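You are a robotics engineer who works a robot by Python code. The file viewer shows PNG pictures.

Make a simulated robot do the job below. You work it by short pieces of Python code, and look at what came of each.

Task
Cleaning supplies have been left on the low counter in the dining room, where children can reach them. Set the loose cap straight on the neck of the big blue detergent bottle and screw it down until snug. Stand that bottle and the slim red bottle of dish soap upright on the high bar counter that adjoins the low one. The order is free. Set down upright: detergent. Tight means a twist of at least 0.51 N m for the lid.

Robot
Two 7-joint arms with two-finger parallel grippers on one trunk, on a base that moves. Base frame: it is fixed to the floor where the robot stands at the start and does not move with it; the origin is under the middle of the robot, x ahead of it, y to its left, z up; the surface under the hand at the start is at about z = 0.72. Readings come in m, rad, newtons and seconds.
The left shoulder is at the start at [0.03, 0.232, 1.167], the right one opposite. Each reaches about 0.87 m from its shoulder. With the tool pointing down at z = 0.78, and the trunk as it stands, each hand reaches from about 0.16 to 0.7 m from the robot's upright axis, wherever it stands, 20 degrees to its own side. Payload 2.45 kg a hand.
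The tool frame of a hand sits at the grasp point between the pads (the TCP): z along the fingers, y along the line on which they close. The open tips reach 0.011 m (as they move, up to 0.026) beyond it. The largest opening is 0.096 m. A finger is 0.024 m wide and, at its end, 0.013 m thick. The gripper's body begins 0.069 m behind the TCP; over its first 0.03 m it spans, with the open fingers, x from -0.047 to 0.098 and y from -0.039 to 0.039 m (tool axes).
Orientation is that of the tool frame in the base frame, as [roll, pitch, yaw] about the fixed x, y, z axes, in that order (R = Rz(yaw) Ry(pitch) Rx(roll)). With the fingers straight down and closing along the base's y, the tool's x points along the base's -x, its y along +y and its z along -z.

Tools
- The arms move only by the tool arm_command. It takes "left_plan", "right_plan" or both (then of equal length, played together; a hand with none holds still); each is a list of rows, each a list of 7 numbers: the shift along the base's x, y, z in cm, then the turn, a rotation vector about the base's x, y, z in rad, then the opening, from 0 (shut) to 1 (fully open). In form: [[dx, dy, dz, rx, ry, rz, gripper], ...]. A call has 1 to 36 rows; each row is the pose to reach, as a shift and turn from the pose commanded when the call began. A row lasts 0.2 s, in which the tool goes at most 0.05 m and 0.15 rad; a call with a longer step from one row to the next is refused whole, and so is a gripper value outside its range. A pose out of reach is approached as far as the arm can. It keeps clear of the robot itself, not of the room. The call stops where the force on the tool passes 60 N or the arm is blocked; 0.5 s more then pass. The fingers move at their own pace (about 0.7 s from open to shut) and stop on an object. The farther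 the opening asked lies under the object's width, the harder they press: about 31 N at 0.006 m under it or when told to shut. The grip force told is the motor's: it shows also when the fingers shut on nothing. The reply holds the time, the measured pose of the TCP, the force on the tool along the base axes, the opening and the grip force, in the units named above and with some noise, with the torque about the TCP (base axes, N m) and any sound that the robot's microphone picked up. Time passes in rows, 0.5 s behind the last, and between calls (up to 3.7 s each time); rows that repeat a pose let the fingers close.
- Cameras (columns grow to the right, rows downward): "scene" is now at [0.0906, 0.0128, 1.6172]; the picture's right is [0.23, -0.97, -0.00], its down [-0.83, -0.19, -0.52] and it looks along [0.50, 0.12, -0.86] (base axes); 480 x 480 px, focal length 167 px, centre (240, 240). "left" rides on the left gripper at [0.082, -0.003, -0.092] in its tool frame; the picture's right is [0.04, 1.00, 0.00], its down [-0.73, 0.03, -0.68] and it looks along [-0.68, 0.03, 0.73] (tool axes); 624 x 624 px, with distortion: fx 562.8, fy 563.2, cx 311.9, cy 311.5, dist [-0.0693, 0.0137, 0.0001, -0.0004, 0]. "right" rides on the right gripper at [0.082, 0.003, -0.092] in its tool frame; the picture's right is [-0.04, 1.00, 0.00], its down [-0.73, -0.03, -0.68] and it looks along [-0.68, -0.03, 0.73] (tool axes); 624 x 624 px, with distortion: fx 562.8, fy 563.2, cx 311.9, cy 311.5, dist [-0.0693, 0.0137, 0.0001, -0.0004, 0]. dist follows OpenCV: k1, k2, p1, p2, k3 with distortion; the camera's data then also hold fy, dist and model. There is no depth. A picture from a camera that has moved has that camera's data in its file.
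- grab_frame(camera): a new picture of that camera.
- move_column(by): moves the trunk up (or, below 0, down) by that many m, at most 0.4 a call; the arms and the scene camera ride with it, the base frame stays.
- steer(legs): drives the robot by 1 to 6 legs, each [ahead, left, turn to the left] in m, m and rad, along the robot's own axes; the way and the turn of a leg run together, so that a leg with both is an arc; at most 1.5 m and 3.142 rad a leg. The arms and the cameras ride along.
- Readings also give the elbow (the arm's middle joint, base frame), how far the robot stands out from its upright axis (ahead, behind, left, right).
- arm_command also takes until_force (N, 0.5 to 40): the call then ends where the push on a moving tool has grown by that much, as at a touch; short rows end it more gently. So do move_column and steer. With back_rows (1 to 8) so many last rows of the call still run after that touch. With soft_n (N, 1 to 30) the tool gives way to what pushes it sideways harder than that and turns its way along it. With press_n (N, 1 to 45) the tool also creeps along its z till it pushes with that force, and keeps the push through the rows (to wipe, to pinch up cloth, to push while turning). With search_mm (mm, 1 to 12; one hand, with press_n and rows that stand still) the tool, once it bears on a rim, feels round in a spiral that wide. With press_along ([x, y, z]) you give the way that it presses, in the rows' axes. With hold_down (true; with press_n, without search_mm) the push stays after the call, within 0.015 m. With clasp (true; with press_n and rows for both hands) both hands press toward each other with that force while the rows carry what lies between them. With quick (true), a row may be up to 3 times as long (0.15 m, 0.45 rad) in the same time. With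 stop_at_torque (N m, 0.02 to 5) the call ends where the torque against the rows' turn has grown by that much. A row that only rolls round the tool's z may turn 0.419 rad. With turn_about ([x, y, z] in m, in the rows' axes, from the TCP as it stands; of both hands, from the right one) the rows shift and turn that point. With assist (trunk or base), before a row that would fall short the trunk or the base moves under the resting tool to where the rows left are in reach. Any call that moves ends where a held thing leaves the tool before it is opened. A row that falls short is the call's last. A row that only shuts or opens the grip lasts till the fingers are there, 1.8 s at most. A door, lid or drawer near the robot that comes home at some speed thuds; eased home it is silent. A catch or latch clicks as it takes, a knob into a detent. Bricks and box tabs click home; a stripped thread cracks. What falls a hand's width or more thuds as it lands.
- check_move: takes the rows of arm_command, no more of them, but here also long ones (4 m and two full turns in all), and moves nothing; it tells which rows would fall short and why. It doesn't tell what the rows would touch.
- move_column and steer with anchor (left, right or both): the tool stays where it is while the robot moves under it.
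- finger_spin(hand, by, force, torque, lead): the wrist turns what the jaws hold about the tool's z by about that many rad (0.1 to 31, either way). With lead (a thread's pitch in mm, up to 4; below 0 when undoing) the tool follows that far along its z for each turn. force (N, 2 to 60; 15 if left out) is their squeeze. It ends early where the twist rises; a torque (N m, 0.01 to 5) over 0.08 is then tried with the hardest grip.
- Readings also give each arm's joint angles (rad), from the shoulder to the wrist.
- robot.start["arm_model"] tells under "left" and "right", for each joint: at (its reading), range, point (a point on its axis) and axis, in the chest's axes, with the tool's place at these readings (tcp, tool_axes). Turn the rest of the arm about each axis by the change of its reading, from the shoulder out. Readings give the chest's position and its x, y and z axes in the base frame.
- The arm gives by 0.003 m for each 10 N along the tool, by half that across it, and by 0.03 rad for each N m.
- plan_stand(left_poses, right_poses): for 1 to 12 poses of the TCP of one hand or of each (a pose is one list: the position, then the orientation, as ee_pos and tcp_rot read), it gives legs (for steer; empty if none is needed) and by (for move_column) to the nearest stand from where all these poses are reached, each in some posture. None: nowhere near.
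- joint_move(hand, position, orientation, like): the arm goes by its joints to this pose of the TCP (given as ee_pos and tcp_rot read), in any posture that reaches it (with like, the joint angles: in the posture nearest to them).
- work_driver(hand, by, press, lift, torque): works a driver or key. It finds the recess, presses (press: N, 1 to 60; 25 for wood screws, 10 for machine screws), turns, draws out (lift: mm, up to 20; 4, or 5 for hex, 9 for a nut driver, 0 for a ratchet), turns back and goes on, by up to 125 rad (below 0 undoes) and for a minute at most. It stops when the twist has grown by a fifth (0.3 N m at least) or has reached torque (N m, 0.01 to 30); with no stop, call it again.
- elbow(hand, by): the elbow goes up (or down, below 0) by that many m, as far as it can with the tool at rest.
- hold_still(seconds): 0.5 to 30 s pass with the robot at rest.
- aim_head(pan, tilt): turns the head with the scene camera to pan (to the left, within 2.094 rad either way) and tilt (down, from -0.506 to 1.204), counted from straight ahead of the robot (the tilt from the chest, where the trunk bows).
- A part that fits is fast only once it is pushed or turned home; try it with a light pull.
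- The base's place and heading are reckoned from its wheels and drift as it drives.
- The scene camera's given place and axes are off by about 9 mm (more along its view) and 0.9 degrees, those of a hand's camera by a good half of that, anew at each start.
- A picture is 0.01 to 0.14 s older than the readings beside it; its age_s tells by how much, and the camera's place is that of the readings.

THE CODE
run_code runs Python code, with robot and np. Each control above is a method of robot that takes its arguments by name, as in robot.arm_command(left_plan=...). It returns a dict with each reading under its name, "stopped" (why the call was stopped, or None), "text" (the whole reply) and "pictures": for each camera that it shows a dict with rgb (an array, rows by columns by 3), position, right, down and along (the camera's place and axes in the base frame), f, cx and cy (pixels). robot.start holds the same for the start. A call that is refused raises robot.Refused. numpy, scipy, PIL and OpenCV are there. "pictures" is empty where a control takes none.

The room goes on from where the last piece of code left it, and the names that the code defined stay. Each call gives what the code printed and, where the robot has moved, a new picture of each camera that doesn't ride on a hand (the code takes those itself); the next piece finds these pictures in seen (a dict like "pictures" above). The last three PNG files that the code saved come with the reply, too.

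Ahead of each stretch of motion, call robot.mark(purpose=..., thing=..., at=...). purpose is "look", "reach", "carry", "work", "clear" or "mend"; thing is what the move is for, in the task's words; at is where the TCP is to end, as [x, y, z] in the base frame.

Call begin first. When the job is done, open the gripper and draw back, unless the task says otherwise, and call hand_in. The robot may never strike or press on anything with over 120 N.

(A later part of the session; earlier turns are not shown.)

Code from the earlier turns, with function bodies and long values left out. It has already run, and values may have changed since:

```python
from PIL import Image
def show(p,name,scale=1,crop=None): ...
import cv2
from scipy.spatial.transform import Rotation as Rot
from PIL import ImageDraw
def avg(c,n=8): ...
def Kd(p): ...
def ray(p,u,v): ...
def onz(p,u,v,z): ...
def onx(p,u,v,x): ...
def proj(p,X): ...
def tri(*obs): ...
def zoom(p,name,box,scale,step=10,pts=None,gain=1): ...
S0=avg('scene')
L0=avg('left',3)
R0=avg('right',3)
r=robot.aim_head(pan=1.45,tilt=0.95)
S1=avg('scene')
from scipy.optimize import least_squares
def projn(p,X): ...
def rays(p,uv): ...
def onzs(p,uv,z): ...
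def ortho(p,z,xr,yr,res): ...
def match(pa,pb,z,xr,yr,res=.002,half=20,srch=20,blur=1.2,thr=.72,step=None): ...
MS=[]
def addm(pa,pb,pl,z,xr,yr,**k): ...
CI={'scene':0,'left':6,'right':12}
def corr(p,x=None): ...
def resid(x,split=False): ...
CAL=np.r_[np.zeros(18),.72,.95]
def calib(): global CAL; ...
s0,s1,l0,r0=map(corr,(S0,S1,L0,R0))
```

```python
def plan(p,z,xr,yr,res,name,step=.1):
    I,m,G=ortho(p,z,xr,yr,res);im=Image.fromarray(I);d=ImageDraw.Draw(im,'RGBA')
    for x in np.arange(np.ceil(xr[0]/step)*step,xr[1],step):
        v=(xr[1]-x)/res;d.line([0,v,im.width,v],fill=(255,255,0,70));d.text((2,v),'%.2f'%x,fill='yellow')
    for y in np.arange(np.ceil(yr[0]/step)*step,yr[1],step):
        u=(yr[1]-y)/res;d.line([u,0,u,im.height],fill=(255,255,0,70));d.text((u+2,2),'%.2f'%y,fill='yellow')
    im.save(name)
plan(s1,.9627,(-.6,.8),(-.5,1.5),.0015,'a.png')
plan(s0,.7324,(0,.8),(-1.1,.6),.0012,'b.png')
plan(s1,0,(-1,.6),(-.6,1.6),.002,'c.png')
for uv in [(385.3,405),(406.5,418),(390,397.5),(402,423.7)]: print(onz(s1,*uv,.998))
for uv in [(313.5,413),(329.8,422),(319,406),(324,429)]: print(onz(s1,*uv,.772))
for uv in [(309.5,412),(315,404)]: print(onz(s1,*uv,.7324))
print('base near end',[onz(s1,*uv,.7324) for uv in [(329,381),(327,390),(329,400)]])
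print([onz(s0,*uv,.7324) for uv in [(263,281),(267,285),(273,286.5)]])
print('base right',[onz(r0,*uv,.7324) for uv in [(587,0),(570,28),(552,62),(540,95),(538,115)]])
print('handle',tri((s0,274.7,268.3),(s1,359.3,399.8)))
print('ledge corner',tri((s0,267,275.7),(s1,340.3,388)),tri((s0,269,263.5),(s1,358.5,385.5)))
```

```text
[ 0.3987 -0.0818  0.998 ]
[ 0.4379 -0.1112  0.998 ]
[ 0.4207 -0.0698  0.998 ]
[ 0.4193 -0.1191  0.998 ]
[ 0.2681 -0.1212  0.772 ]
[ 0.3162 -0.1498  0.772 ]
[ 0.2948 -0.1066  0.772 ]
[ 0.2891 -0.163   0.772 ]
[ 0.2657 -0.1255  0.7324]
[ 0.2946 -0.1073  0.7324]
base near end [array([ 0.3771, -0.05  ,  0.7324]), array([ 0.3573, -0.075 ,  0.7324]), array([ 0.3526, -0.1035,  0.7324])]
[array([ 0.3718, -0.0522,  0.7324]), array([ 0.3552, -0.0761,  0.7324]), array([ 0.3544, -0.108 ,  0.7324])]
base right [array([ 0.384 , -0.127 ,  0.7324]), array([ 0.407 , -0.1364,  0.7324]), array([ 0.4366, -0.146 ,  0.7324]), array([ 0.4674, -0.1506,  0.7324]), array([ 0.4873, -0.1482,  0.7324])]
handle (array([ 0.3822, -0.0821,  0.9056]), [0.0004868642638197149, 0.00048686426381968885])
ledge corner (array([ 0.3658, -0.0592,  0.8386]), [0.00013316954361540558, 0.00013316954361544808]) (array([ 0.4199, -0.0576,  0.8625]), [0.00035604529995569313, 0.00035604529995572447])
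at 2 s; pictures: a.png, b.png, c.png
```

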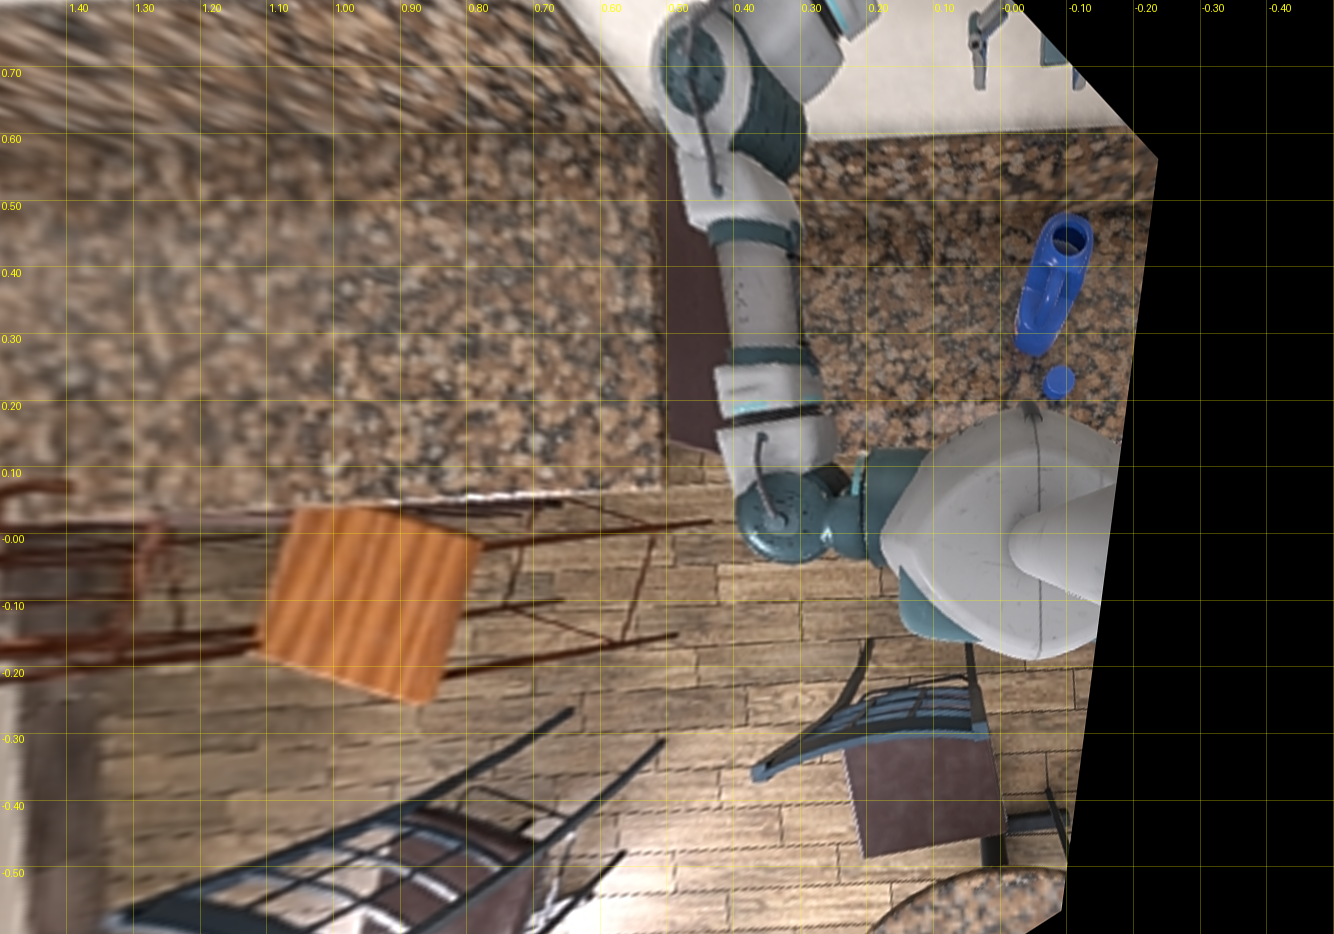

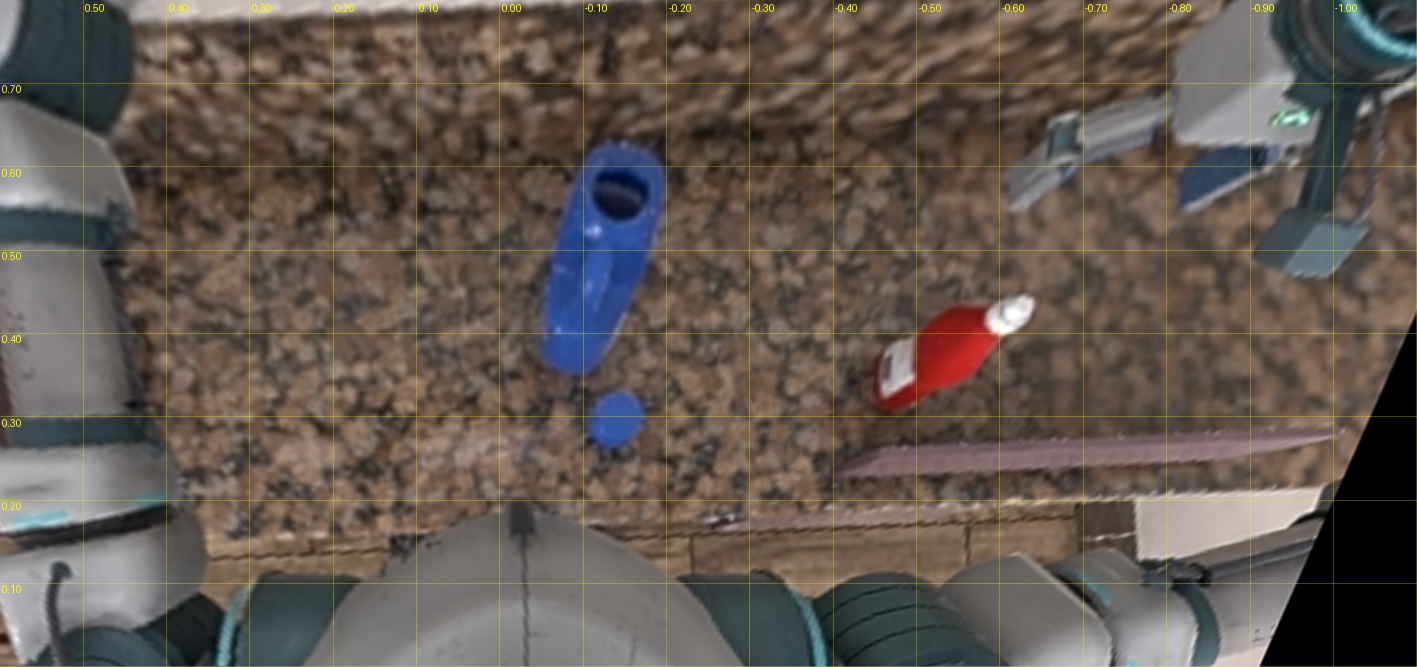

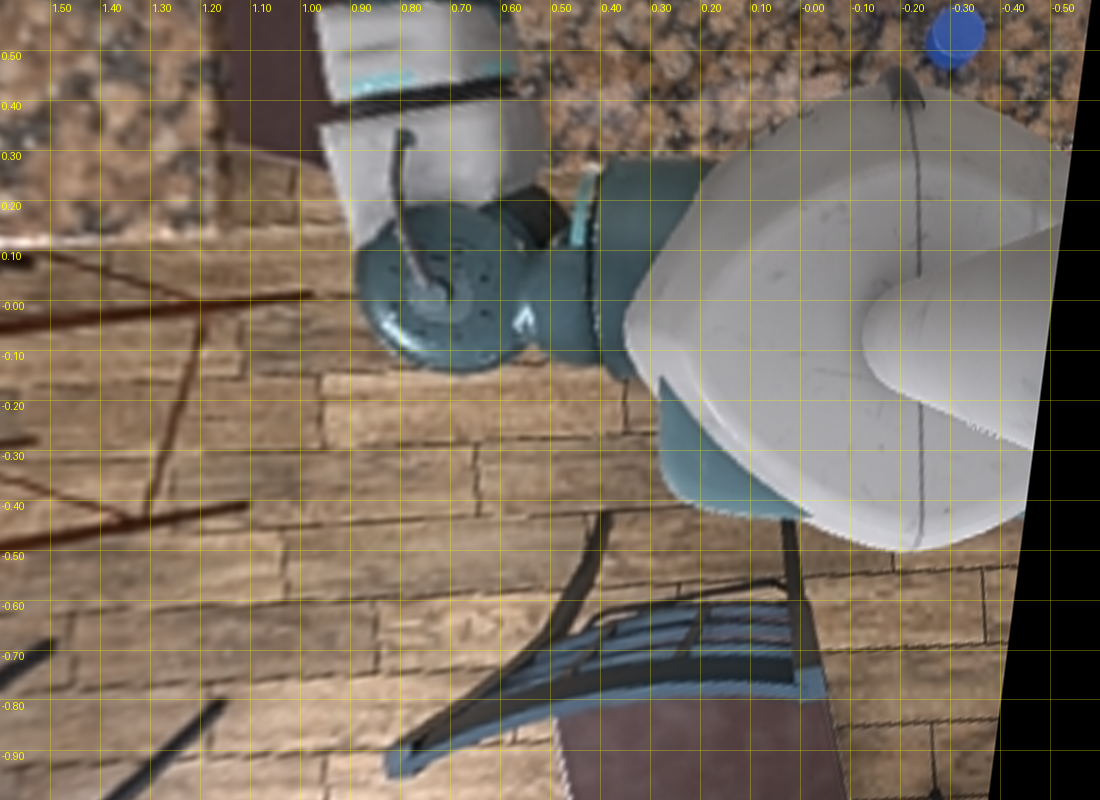

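```python
robot.mark(purpose="look",thing="blue detergent bottle, its cap and the red dish soap",at=[0.338,-0.370,1.169])
r=robot.aim_head(pan=-0.45,tilt=1.1); ST=r
S2=avg('scene');S2['cam']='scene'
addm(S2,S1,'low',.725,(.1,.72),(-.4,.5))
addm(S2,S0,'low',.725,(.1,.72),(-.9,.5))
addm(S2,R0,'low',.725,(.2,.74),(-.8,0))
addm(S2,S1,'bar',.955,(.02,.66),(.48,1.2))
calib()
s0,s1,s2,l0,r0=map(corr,(S0,S1,S2,L0,R0))
zoom(S2,'a.png',(170,220,420,350),5)
def Rof(h,r=None): return Rot.from_euler('xyz',(r or ST)[h+'_tcp_rot'])
def pof(h,r=None): return np.array((r or ST)[h+'_ee_pos'])
RD=Rot.from_matrix(np.diag([-1.,1,-1]))
def ori(yaw,pitch=90): return Rot.from_euler('z',yaw,degrees=True)*Rot.from_euler('y',-(90-pitch),degrees=True)*RD
CMD={h:[pof(h),Rof(h),1.0] for h in('left','right')}
def row(h,p,R,g): return list((np.array(p)-CMD[h][0])*100)+list((R*CMD[h][1].inv()).as_rotvec())+[g]
for pit in (15,25,35):
    print(pit,robot.check_move(left_plan=[row('left',[.36,.03,1.08],ori(-14,60),1),row('left',[.32,-.075,.97],ori(-14,pit),1),row('left',[.425,-.1,.915],ori(-14,pit),1)])['text'])
print(robot.check_move(right_plan=[row('right',[.29,-.135,.9],ori(0),1),row('right',[.292,-.135,.75],ori(0),1),row('right',[.292,-.135,1.06],ori(0),1),row('right',[.42,-.1,1.01],ori(0),1)]+[row('right',[.42,-.1,1.01],ori(0),1)[:3]+[0,0,-a,1] for a in np.arange(.5,5.6,.5)])['text'])
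```

```text
scene scene low 136
scene scene low 315
scene right low 53
scene scene bar 27
[[ 0.0004  0.0112  0.0012 -0.0017  0.0158 -0.0286]
 [-0.0086  0.0103 -0.0002  0.0035  0.001  -0.1542]
 [ 0.0012  0.0004  0.0033  0.0884  0.0247 -0.1163]] [0.9646 1.1433]
sd [0.0002 0.0007 0.001  0.0002 0.0008 0.0036 0.0057 0.0032 0.0017 0.0018
 0.0022 0.022  0.0031 0.0028 0.0015 0.0129 0.0041 0.0181 0.0354 0.0267]
[0.34, 0.2, 0.16, 0.35, 0.28, 0.25, 4.77, 0.32, 0.24, 0.15, 0.66]
15 left hand would fall short: row 2 (row 2: joint 4 at its end (1 is at the shoulder); short by 0.086 m and 0.454 rad; another posture of the arm reaches the last pose; with assist the robot looks for a place from which the rows are in reach)
25 left hand would fall short: row 2 (row 2: the arm would meet the robot's body; short by 0.032 m and 0.122 rad; another posture of the arm reaches the last pose; with assist the robot looks for a place from which the rows are in reach)
35 every row is in reach
right hand would fall short: row 15 (row 15: joint 3, 7 at its end (1 is at the shoulder); short by 0.002 m and 0.262 rad; another posture of the arm reaches the last pose; with assist the robot looks for a place from which the rows are in reach)
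at 4 s; pictures: scene, a.png
```

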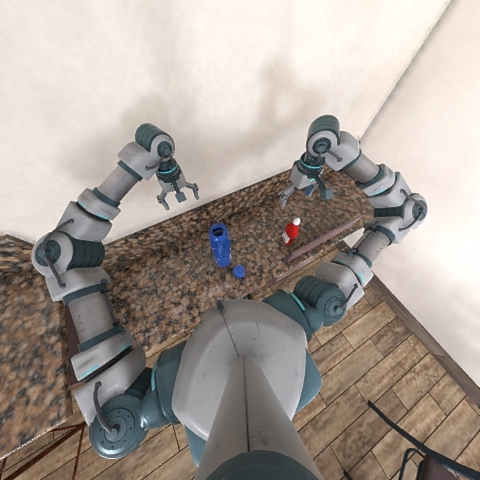

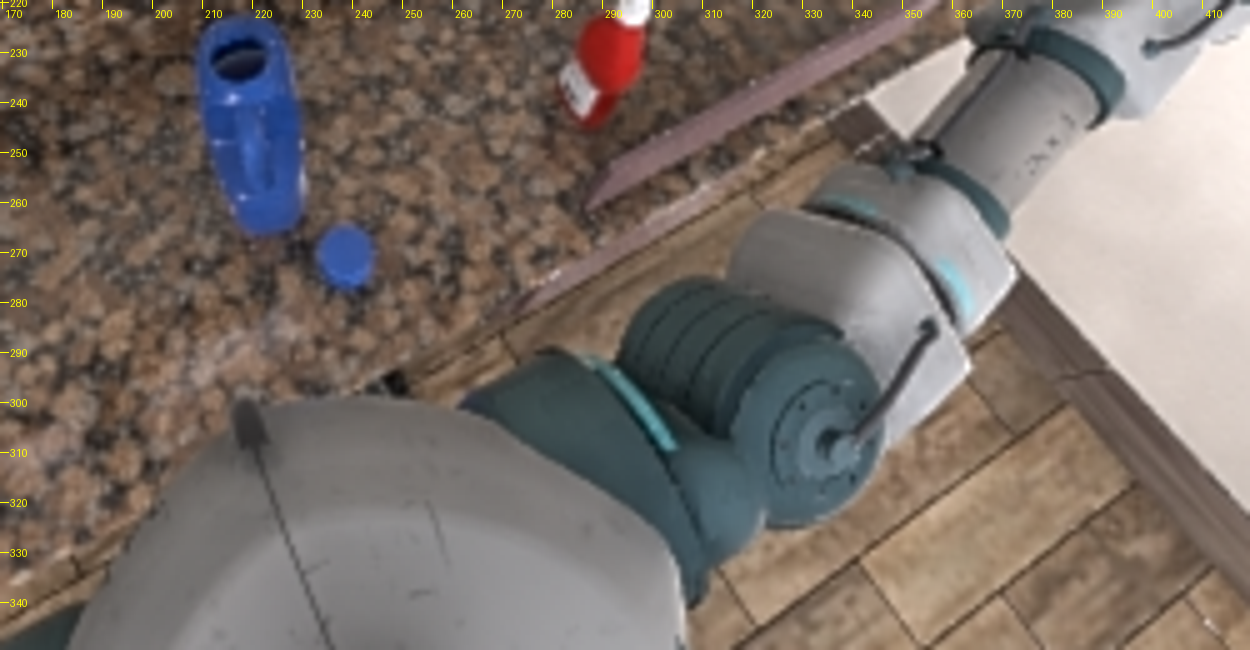

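```python
def resid(x,split=False):
    zs={'low':x[18],'bar':x[19],'floor':0};out=[]
    for pa,pb,pl,m in MS:
        b=onzs(corr(pb,x),m[:,2:],zs[pl])
        e=projn(corr(pa,x),b)-m[:,:2]
        sg=(.15 if pa['cam']=='scene' else .6)*max(1,np.sqrt(len(m)/25))
        out.append((e/sg).ravel())
    if split:return out
    s=np.r_[[.009]*3,.005,.005,.008]
    out+= [x[:18]/np.r_[s,s*.55,s*.55],[(x[18]-.72)/.005]]
    return np.concatenate(out)
CAL=np.r_[np.zeros(18),.72,.95];calib()
s0,s1,s2,l0,r0=map(corr,(S0,S1,S2,L0,R0))
print('neck',tri((s0,283.5,252.7),(s1,396,410.7),(s2,217.3,231.3)))
print('cap',tri((s0,278.3,297.7),(s1,321.5,417.7),(s2,238.7,269.5)))
print('red',tri((s0,374,295.5),(r0,109,52)))
print('handle',tri((s0,274.7,268.3),(s1,359.3,399.8)))
print('ledge corner',tri((s0,267,275.7),(s1,340.3,388)),tri((s0,269,263.5),(s1,358.5,385.5)))
zoom(S2,'a.png',(195,215,255,285),14,gain=1.4)
zoom(S2,'b.png',(260,200,380,290),9,gain=1.2)
```

```text
[[-0.0003  0.0095 -0.002  -0.0026  0.0074 -0.0094]
 [-0.0167  0.0111 -0.0038 -0.0035  0.0014 -0.0049]
 [-0.0002  0.0009  0.0005 -0.0013  0.0025  0.0083]] [0.7208 0.9625]
sd [0.0003 0.001  0.0015 0.0003 0.001  0.0014 0.0056 0.0026 0.0017 0.0016
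 0.0027 0.0026 0.0028 0.0026 0.0017 0.0019 0.0019 0.0021 0.0037 0.0031]
[0.2, 0.28, 0.7, 0.39, 0.39, 0.23, 3.57, 0.26, 0.15, 0.19, 0.68]
neck (array([ 0.4344, -0.0997,  0.9862]), [0.0009006866195217969, 0.0011928420441599, 0.0004821512934766364])
cap (array([ 0.3025, -0.1398,  0.7553]), [0.0015422769801668762, 0.0013600701923173995, 0.0005176085471698153])
red (array([ 0.3596, -0.4895,  0.9226]), [0.0033377165952068843, 0.0033377165952068293])
handle (array([ 0.3918, -0.0835,  0.8999]), [0.0006025027492209884, 0.00060250274922121])
ledge corner (array([ 0.375 , -0.0601,  0.8312]), [0.00023857745858154065, 0.00023857745858156467]) (array([ 0.4303, -0.0583,  0.8558]), [0.000267409877780215, 0.00026740987778020846])
at 4 s; pictures: a.png, b.png
```

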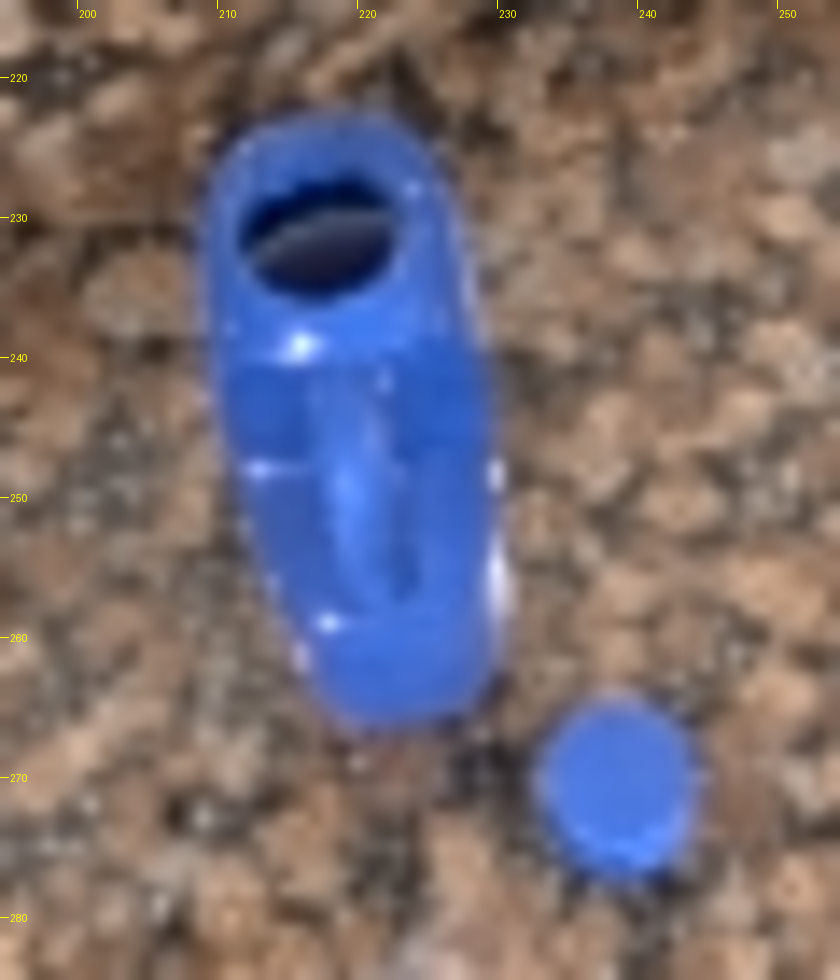

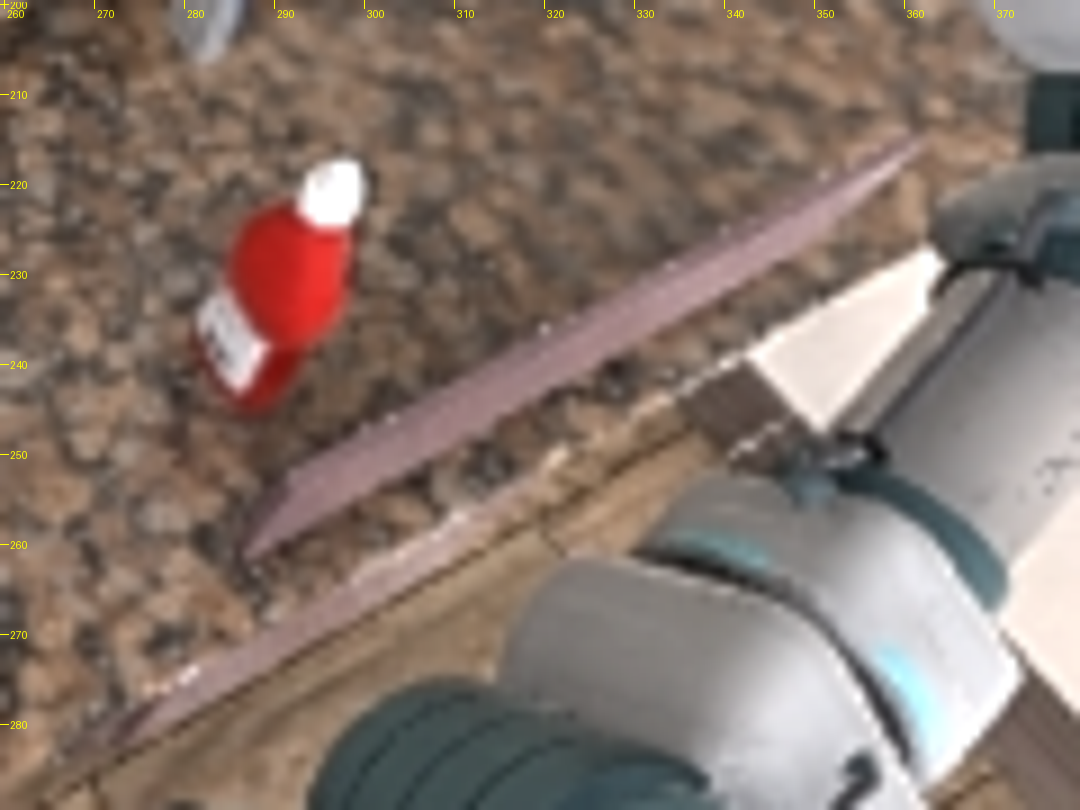

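```python
from scipy.interpolate import PchipInterpolator
from scipy.spatial.transform import Slerp
G={'left':1.0,'right':1.0}
def path(h,wps,v=.035,w=.11,n=None,start=None):
    """wps: (pos,Rot,grip). smooth eased path; rows relative to the present pose"""
    p0,R0_=start or (pof(h),Rof(h))
    Ps=np.array([p0]+[np.array(a[0],float) for a in wps]);Rs=Rot.concatenate([R0_]+[a[1] for a in wps]);gs=[G[h]]+[a[2] for a in wps]
    d=[max(np.linalg.norm(Ps[i+1]-Ps[i])/v,(Rs[i+1]*Rs[i].inv()).magnitude()/w,.3) for i in range(len(wps))]
    T=np.r_[0,np.cumsum(d)]
    n=n or int(np.ceil(T[-1]+1.3))
    sp=np.ones(n)
    if n>=4: sp[[0,-1]]=.45;sp[[1,-2]]=.85
    t=np.minimum(np.cumsum(sp)/sp.sum()*T[-1],T[-1])
    pp=PchipInterpolator(T,Ps)(t);rr=Slerp(T,Rs)(t);gg=np.interp(t,T,gs)
    return [[float(x) for x in list((pp[i]-p0)*100)+list((rr[i]*R0_.inv()).as_rotvec())+[gg[i]]] for i in range(n)]
def brief(r):
    print('stopped:',r['stopped'],'t',r['clock'])
    for h in('left','right'):
        print(h,r[h+'_ee_pos'],r[h+'_tcp_rot'],'F',r[h+'_contact_force'],'T',r[h+'_ft_torque'],'w',r[h+'_width'],r[h+'_grasp_force'],'\n   q',r[h+'_joint angles'],'el',r[h+'_elbow'])
    for l in r['text'].split('\n'):
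        if l.split(':')[0] not in robot.start: print('>>',l)
def go(left=None,right=None,check=True,**k):
    global ST
    a={}
    n=max(len(left or []),len(right or []))
    if left:a['left_plan']=left+[left[-1]]*(n-len(left))
    if right:a['right_plan']=right+[right[-1]]*(n-len(right))
    if check:
        t=robot.check_move(**a)['text']
        if 'every row is in reach' not in t: raise RuntimeError(t)
    ST=robot.arm_command(**a,**k)
    if left:G['left']=left[-1][6]
    if right:G['right']=right[-1][6]
    brief(ST);return ST
def snap(c,n=4):
    p=avg(c,n);p['cam']=c;p['st']=ST;return p
robot.mark(purpose="reach",thing="loose cap",at=[0.302,-0.14,0.745])
go(right=path('right',[([.31,-.26,1.06],ori(18),1)]))
R1=snap('right');zoom(R1,'a.png',(0,0,624,624),1.8,40,gain=1.3)
```

```text
stopped: None t 6.3
left [0.5094, -0.0133, 1.1509] [3.138, -0.001, 3.141] F [-0.7, -0.5, -0.4] T [0.03, 0.0, 0.0] w 0.0961 0.0 
   q [1.88, 0.15, -1.367, 1.272, -1.389, 1.873, -1.965] el [0.3611, 0.2533, 1.2597]
right [0.3076, -0.2595, 1.0622] [3.138, 0.002, -2.828] F [0.3, 0.9, -0.6] T [0.04, 0.02, 0.01] w 0.0963 0.1 
   q [2.049, 1.208, -1.641, 2.414, -1.225, 1.674, -2.238] el [0.1657, -0.5435, 1.2291]
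>> right joints allow a turn about the tool's z of: [5.236, -0.698]
at 6 s; pictures: scene, a.png
```

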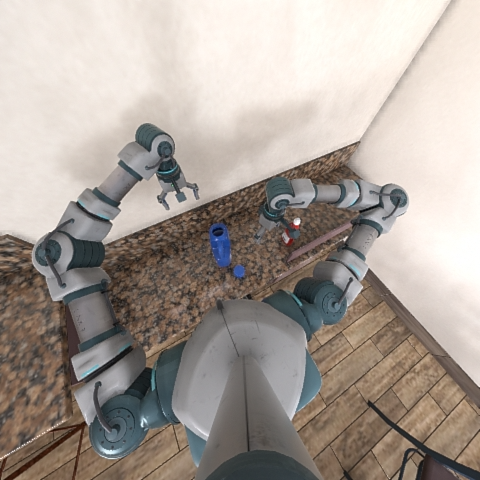

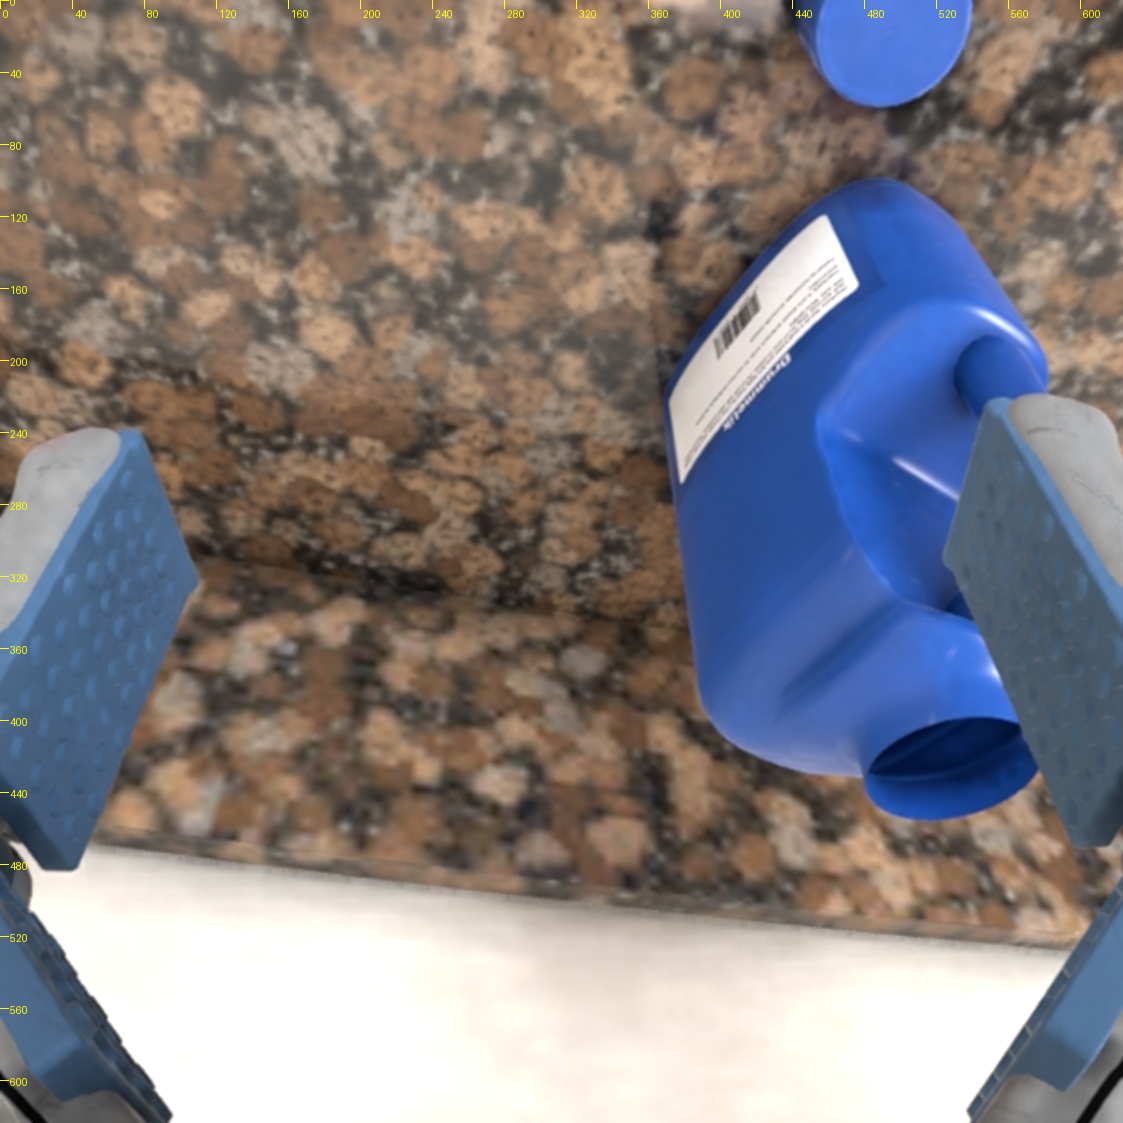

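```python
addm(R1,R0,'low',.72,(.25,.7),(-.7,0),res=.001,half=25,srch=20,blur=1.5,thr=.8)
addm(S2,R1,'low',.72,(.2,.74),(-.7,0.1))
addm(R1,L0,'low',.72,(.45,.7),(-.4,.1),res=.001,half=20,srch=20,blur=1.5,thr=.8)
MS[:]=[m for m in MS if m[2]!='floor']
calib()
s0,s1,s2,l0,r0,r1=map(corr,(S0,S1,S2,L0,R0,R1))
print('neck',tri((s0,283.5,252.7),(s1,396,410.7),(s2,217.3,231.3),(r1,530,426)))
print('cap',tri((s0,278.3,297.7),(s1,321.5,417.7),(s2,238.7,269.5),(r1,496,13)))
zoom(R1,'a.png',(440,350,610,480),7,10,gain=1.6)
zoom(R1,'b.png',(420,0,570,80),7,10,gain=1.3)
```

```text
right right low 109
scene right low 35
right left low 25
[[-0.0003  0.0097 -0.0012 -0.0022  0.0074 -0.0096]
 [-0.0164  0.0108 -0.0028 -0.004   0.0014 -0.0053]
 [ 0.0002  0.0008  0.0017 -0.0015  0.0026  0.0077]] [0.7218 0.9642]
sd [0.0002 0.0007 0.0009 0.0003 0.0009 0.0014 0.0052 0.0022 0.0013 0.0014
 0.0026 0.0019 0.0017 0.0018 0.0007 0.0008 0.0015 0.0013 0.0019 0.0022]
[0.2, 0.29, 0.5, 0.37, 0.4, 0.24, 0.26, 0.15, 0.16, 0.67, 0.1, 0.21, 0.19]
neck (array([ 0.4413, -0.1024,  0.9747]), [0.001364731813748057, 0.0014727998776046108, 0.0005889862337978683, 0.0004555897059300119])
cap (array([ 0.3001, -0.1392,  0.7611]), [0.0019201736083545554, 0.0007928961646037665, 0.0010695841095039104, 0.001680588888602985])
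at 6 s; pictures: a.png, b.png
```

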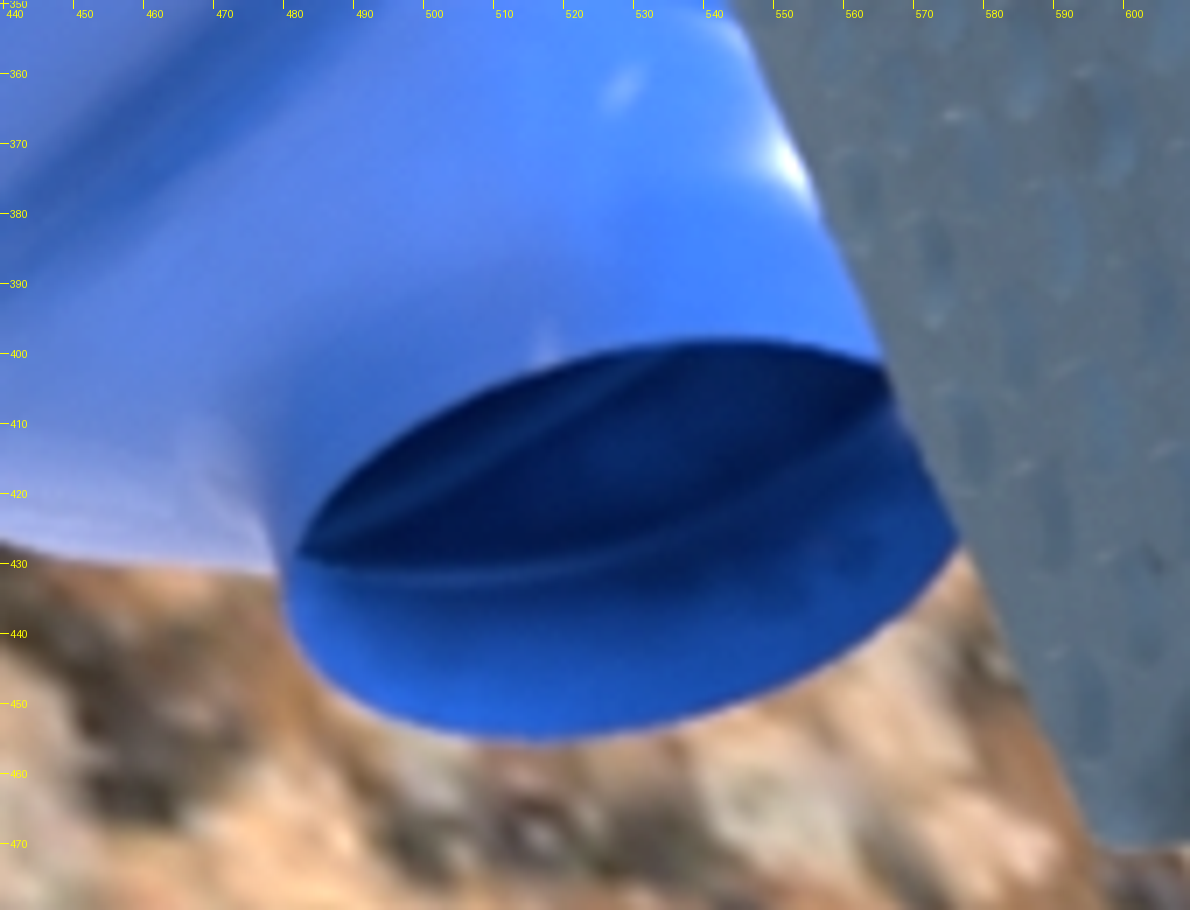

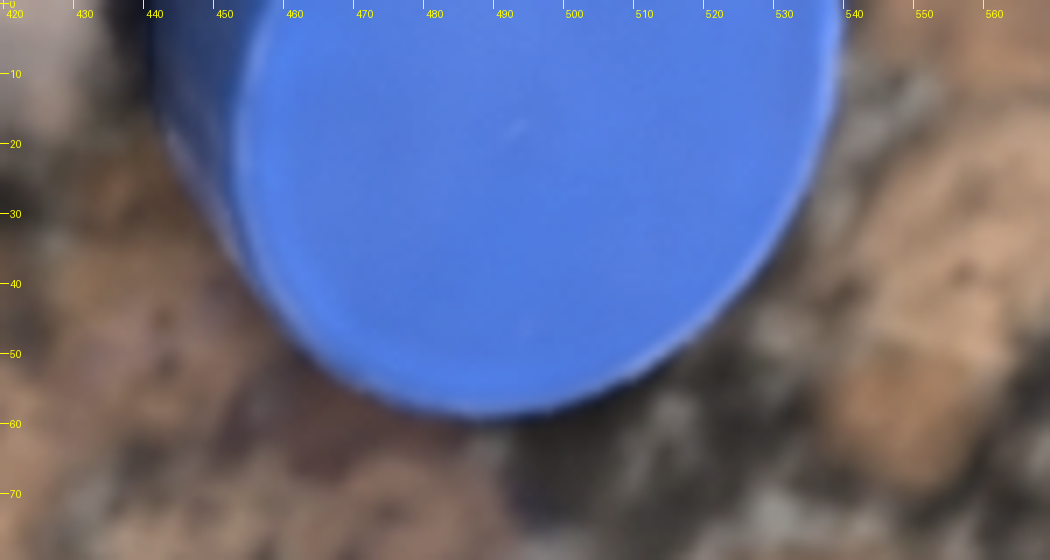

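```python
neck1=[(482,428),(490,417.5),(500,410),(510,404.5),(520,401),(530,398.7),(542,397.8),(555,399),(565,401.5),(576,427.5),(570,435),(560,442),(550,447.5),(540,451.7),(530,454.2),(517,455.7),(505,455),(495,452.7),(487,448),(481.5,441)]
cap1=[(457,1),(453.5,13),(453,25),(456,38),(470,55),(480,58.3),(490,59),(500,57.3),(510,53.3),(520,46.5),(530,35.5),(537,21),(540,5)]
def fitcirc(obs,x0,fixz=None,fixr=None):
    def f(x):
        o=[]
        for p,uv in obs:
            X=onzs(corr(p),uv,fixz or x[2]);o.append((np.linalg.norm(X[:,:2]-x[:2],axis=1)-(fixr or x[3]))/np.linalg.norm(X-p['position'],axis=1)*p['f'])
        return np.concatenate(o)
    s=least_squares(f,x0,loss='soft_l1',x_scale=.01);x=s.x
    if fixz:x[2]=fixz
    if fixr:x[3]=fixr
    return x,float(np.std(s.fun))
print(fitcirc([(R1,neck1)],[.44,-.1,.975,.025],fixz=.975),fitcirc([(R1,cap1)],[.3,-.14,.755,.028],fixz=.755))
go(right=path('right',[([.300,-.160,.93],ori(18),1),([.300,-.140,.835],ori(18),.88)]))
R2=snap('right');zoom(R2,'a.png',(0,0,624,624),1.8,40,gain=1.3)
```

```text
(array([ 0.4436, -0.1023,  0.975 ,  0.026 ]), 0.5186458481079079) (array([ 0.3007, -0.1367,  0.755 ,  0.0285]), 0.17556013958882485)
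stopped: None t 8.7
left [0.5094, -0.0134, 1.1508] [3.138, -0.001, 3.141] F [-0.2, -0.6, -0.3] T [-0.02, 0.01, 0.02] w 0.0961 0.0 
   q [1.88, 0.148, -1.368, 1.274, -1.391, 1.873, -1.963] el [0.3631, 0.2533, 1.2626]
right [0.3004, -0.1388, 0.8352] [-3.141, -0.001, -2.828] F [0.3, -0.2, 0.5] T [0.02, 0.02, 0.02] w 0.0837 0.1 
   q [1.552, 0.733, -1.967, 2.361, -1.934, 1.307, -1.766] el [0.305, -0.4404, 1.1372]
>> right joints allow a turn about the tool's z of: [5.061, -1.396]
at 9 s; pictures: scene, a.png
```

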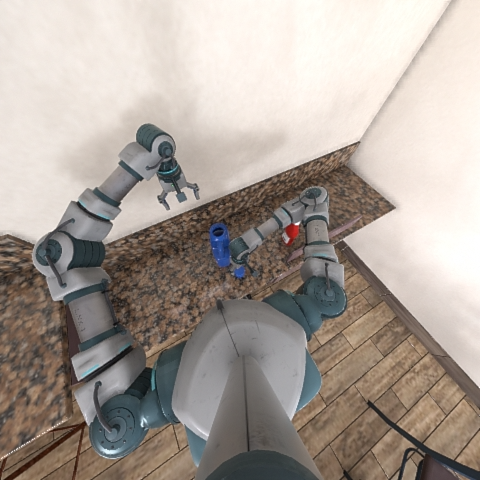

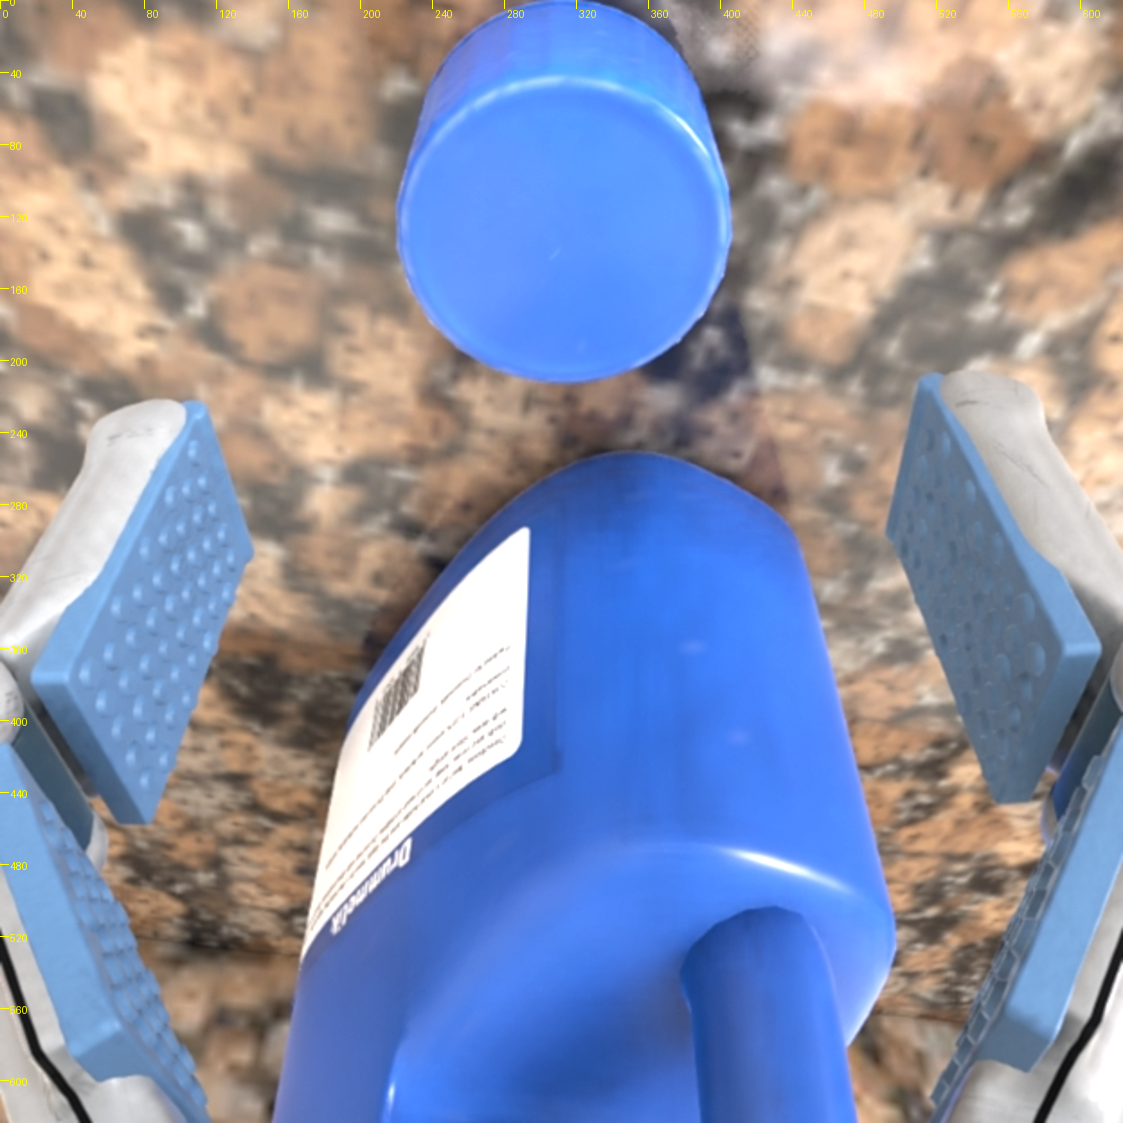

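```python
addm(R1,R2,'low',.722,(.25,.66),(-.35,.15),res=.001,half=18,srch=15,blur=1.5,thr=.8,step=12)
addm(S1,R2,'low',.722,(.2,.66),(-.35,.25),half=14,srch=12,step=10)
addm(R0,R2,'low',.722,(.25,.66),(-.35,.15),res=.001,half=18,srch=15,blur=1.5,thr=.8,step=12)
calib()
s0,s1,s2,l0,r0,r1,r2=map(corr,(S0,S1,S2,L0,R0,R1,R2))
print('cap scratch',tri((r1,493.3,17.7),(r2,308,141.3)))
def bluemask(p):
    a=p['rgb'].astype(float);return (a[...,2]-a[...,0])/(a[...,2]+a[...,0]+20)
from scipy.ndimage import map_coordinates
def radial(p,c,angs,rr,M=None):
    M=bluemask(p) if M is None else M;o=[]
    for a in np.radians(angs):
        t=np.arange(rr[0],rr[1],.25);u=c[0]+t*np.cos(a);v=c[1]+t*np.sin(a)
        s=map_coordinates(M,[v,u],order=1,mode='nearest');g=np.convolve(np.gradient(s),np.ones(7)/7,'same');i=g.argmin();o.append((u[i],v[i]))
    return np.array(o)
cap2=radial(R2,(313,125),np.arange(0,181,8),(75,105))
cap2b=radial(R2,(313,80),np.arange(205,336,8),(65,90))
print('top',fitcirc([(R1,cap1[4:]),(R2,cap2)],[.3,-.14,.755,.028]))
print('bottom',fitcirc([(R2,cap2b[cap2b[:,1]>3])],[.3,-.14,.72,.028],fixz=CAL[18]))
print('label',tri((r1,458.5,118.5),(r2,293.5,292.5)),tri((r1,477,159),(r2,289,418)),tri((r1,378.5,268),(r0,565.5,138)),tri((r1,371,219),(r0,543,109)))
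zoom(R2,'a.png',(200,0,430,230),4,20,pts=np.r_[cap2,cap2b])
zoom(R1,'b.png',(350,80,624,470),3,20,gain=1.7)
```

```text
right right low 91
scene right low 45
right right low 48
[[-0.0007  0.0109  0.0007 -0.0019  0.0067 -0.0101]
 [-0.017   0.0089 -0.0011 -0.005   0.0016 -0.0051]
 [-0.0035 -0.0005  0.0031 -0.0031 -0.0004  0.0079]] [0.7205 0.9635]
sd [0.0002 0.0004 0.0005 0.0002 0.0008 0.0013 0.0052 0.0021 0.0011 0.0013
 0.0026 0.0018 0.0004 0.0007 0.0005 0.0003 0.0011 0.0012 0.0016 0.002 ]
[0.19, 0.3, 0.9, 0.38, 0.4, 0.23, 0.27, 0.13, 0.19, 0.73, 0.09, 0.3, 0.22, 0.21, 1.21, 0.3]
cap scratch (array([ 0.3016, -0.1421,  0.7606]), [0.00024365560114260004, 0.00024365560114258193])
top (array([ 0.2998, -0.1407,  0.7591,  0.0282]), 0.5247247380367411)
bottom (array([ 0.3003, -0.1404,  0.7205,  0.0293]), 0.3262007998911184)
label (array([ 0.3772, -0.1275,  0.7425]), [6.602545235654356e-05, 6.602545235658556e-05]) (array([ 0.3774, -0.1278,  0.8064]), [0.0002305566566406215, 0.0002305566566406213]) (array([ 0.4846, -0.1591,  0.8041]), [0.0002614000789000187, 0.0002614000788999366]) (array([ 0.4886, -0.1564,  0.7312]), [0.0014104352524131347, 0.0014104352524132637])
at 9 s; pictures: a.png, b.png
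```

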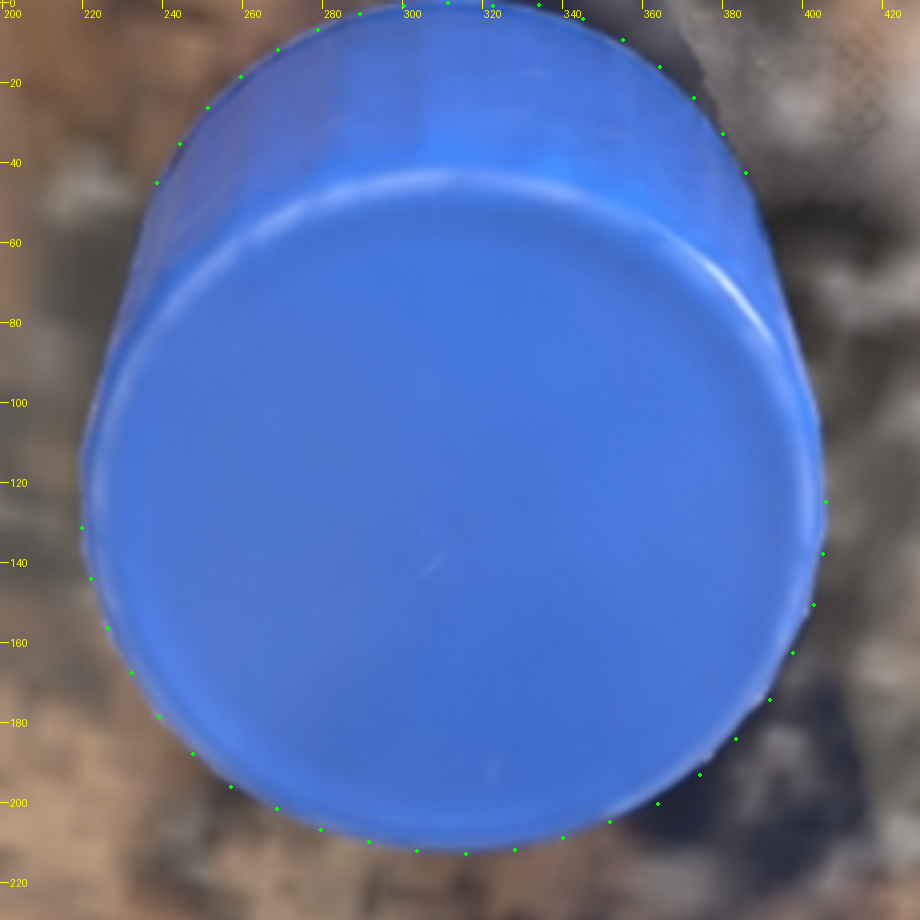

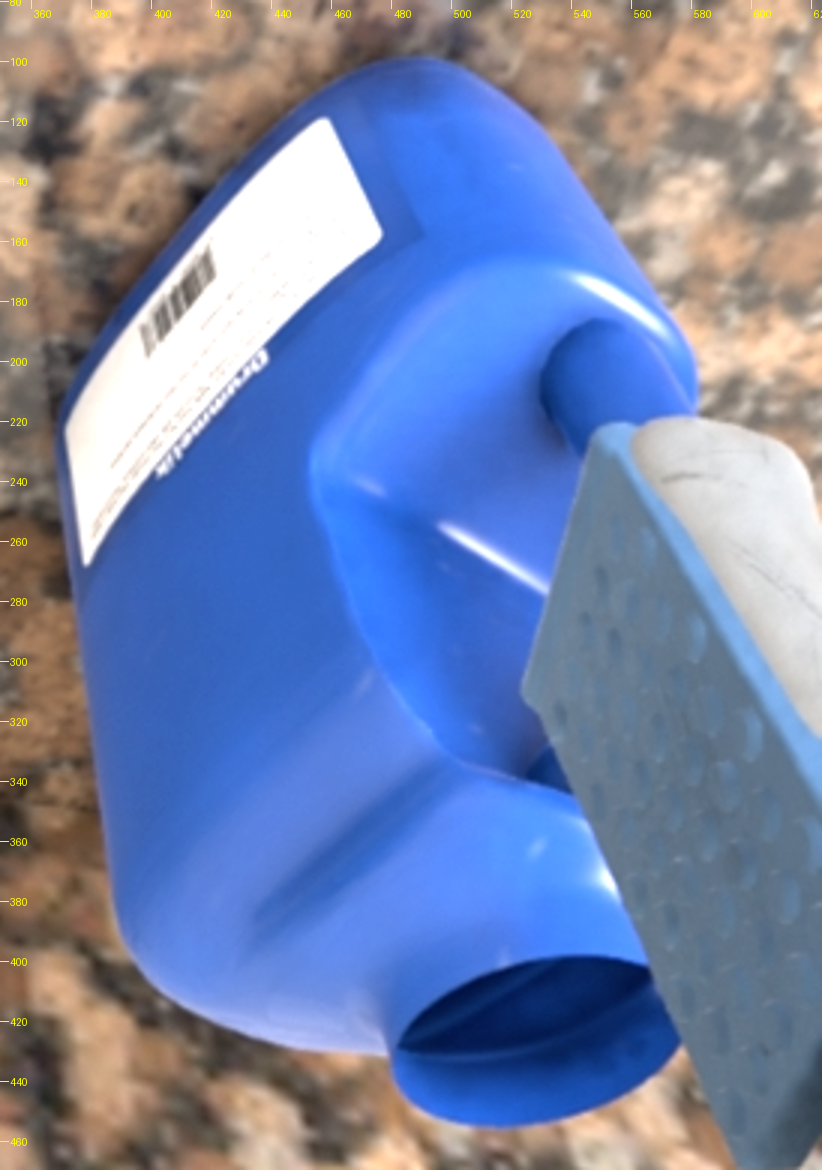

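```python
b2=radial(R2,(350,380),np.arange(185,312,5),(95,175))
b1=radial(R1,(480,210),np.arange(185,295,5),(70,125))
b0=np.array([(586,1),(570,28),(552,62),(541,92)])
B=np.r_[onzs(r2,b2,CAL[18]+.003),onzs(r1,b1,CAL[18]+.003),onzs(r0,b0,CAL[18]+.003)]
import matplotlib;matplotlib.use('Agg');import matplotlib.pyplot as plt
fig,ax=plt.subplots(3,4,figsize=(18,14))
views=[(s0,'r'),(s1,'g'),(s2,'m'),(r1,'b'),(r2,'c'),(r0,'y'),(l0,'k')]
for a,z in zip(ax.ravel(),[.725,.78,.83,.85,.87,.89,.90,.91,.92,.93,.945,.96]):
    for p,c in views:
        I,m,Gd=ortho(p,z,(.34,.54),(-.2,0),.001)
        M=bluemask({'rgb':I});M[I.min(-1)>170]=.5;M[~m]=.5
        a.contour(Gd[...,1],Gd[...,0],cv2.GaussianBlur(M,(0,0),1),[.15],colors=c,linewidths=.8)
    a.plot(B[:,1],B[:,0],'k.',ms=2);a.set_title(str(z));a.set_aspect(1);a.invert_xaxis();a.grid(alpha=.3)
plt.tight_layout();plt.savefig('a.png',dpi=85)
```

```text
Traceback (most recent call last):
  File "code14", line 6, in <module>
    import matplotlib;matplotlib.use('Agg');import matplotlib.pyplot as plt
    ^^^^^^^^^^^^^^^^^
ModuleNotFoundError: No module named 'matplotlib'
at 9 s; pictures: none, as the robot has not moved
```

```python
views=[(s0,(255,0,0)),(s1,(0,160,0)),(s2,(200,0,200)),(r1,(0,0,255)),(r2,(0,180,180)),(r0,(200,160,0)),(l0,(0,0,0))]
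def hull(views,zs,xr=(.34,.54),yr=(-.2,0),res=.0005,name='a.png',mf=None,B=None):
    T=[]
    for z in zs:
        n=int(round((xr[1]-xr[0])/res));im=np.full((n,n,3),255,np.uint8)
        for k in range(0,n,int(round(.02/res))):
            im[k,:]=220;im[:,k]=220
            cv2.putText(im,'%.2f'%(xr[1]-k*res),(0,k+4),0,.35,(0,0,0));cv2.putText(im,'%.2f'%(yr[1]-k*res),(k-15,n-4),0,.33,(0,0,0))
        for p,c in views:
            I,m,Gd=ortho(p,z,xr,yr,res)
            M=(mf or bluemask)({'rgb':I});M[I.min(-1)>170]=.5;M[~m]=.5
            cs,_=cv2.findContours((cv2.GaussianBlur(M,(0,0),1)>.15).astype(np.uint8),cv2.RETR_EXTERNAL,cv2.CHAIN_APPROX_NONE)
            cv2.drawContours(im,cs,-1,c,1)
        if B is not None:
            for b in B: cv2.circle(im,(int((yr[1]-b[1])/res),int((xr[1]-b[0])/res)),1,(0,0,0),-1)
        cv2.putText(im,str(z),(n-70,20),0,.6,(0,0,0),2);T.append(im)
    Image.fromarray(np.vstack([np.hstack(T[i:i+4]) for i in range(0,len(T),4)])).save(name)
hull(views,[.725,.78,.83,.85,.87,.89,.90,.91,.92,.93,.945,.96],B=B)
```

```text
at 9 s; pictures: a.png
```

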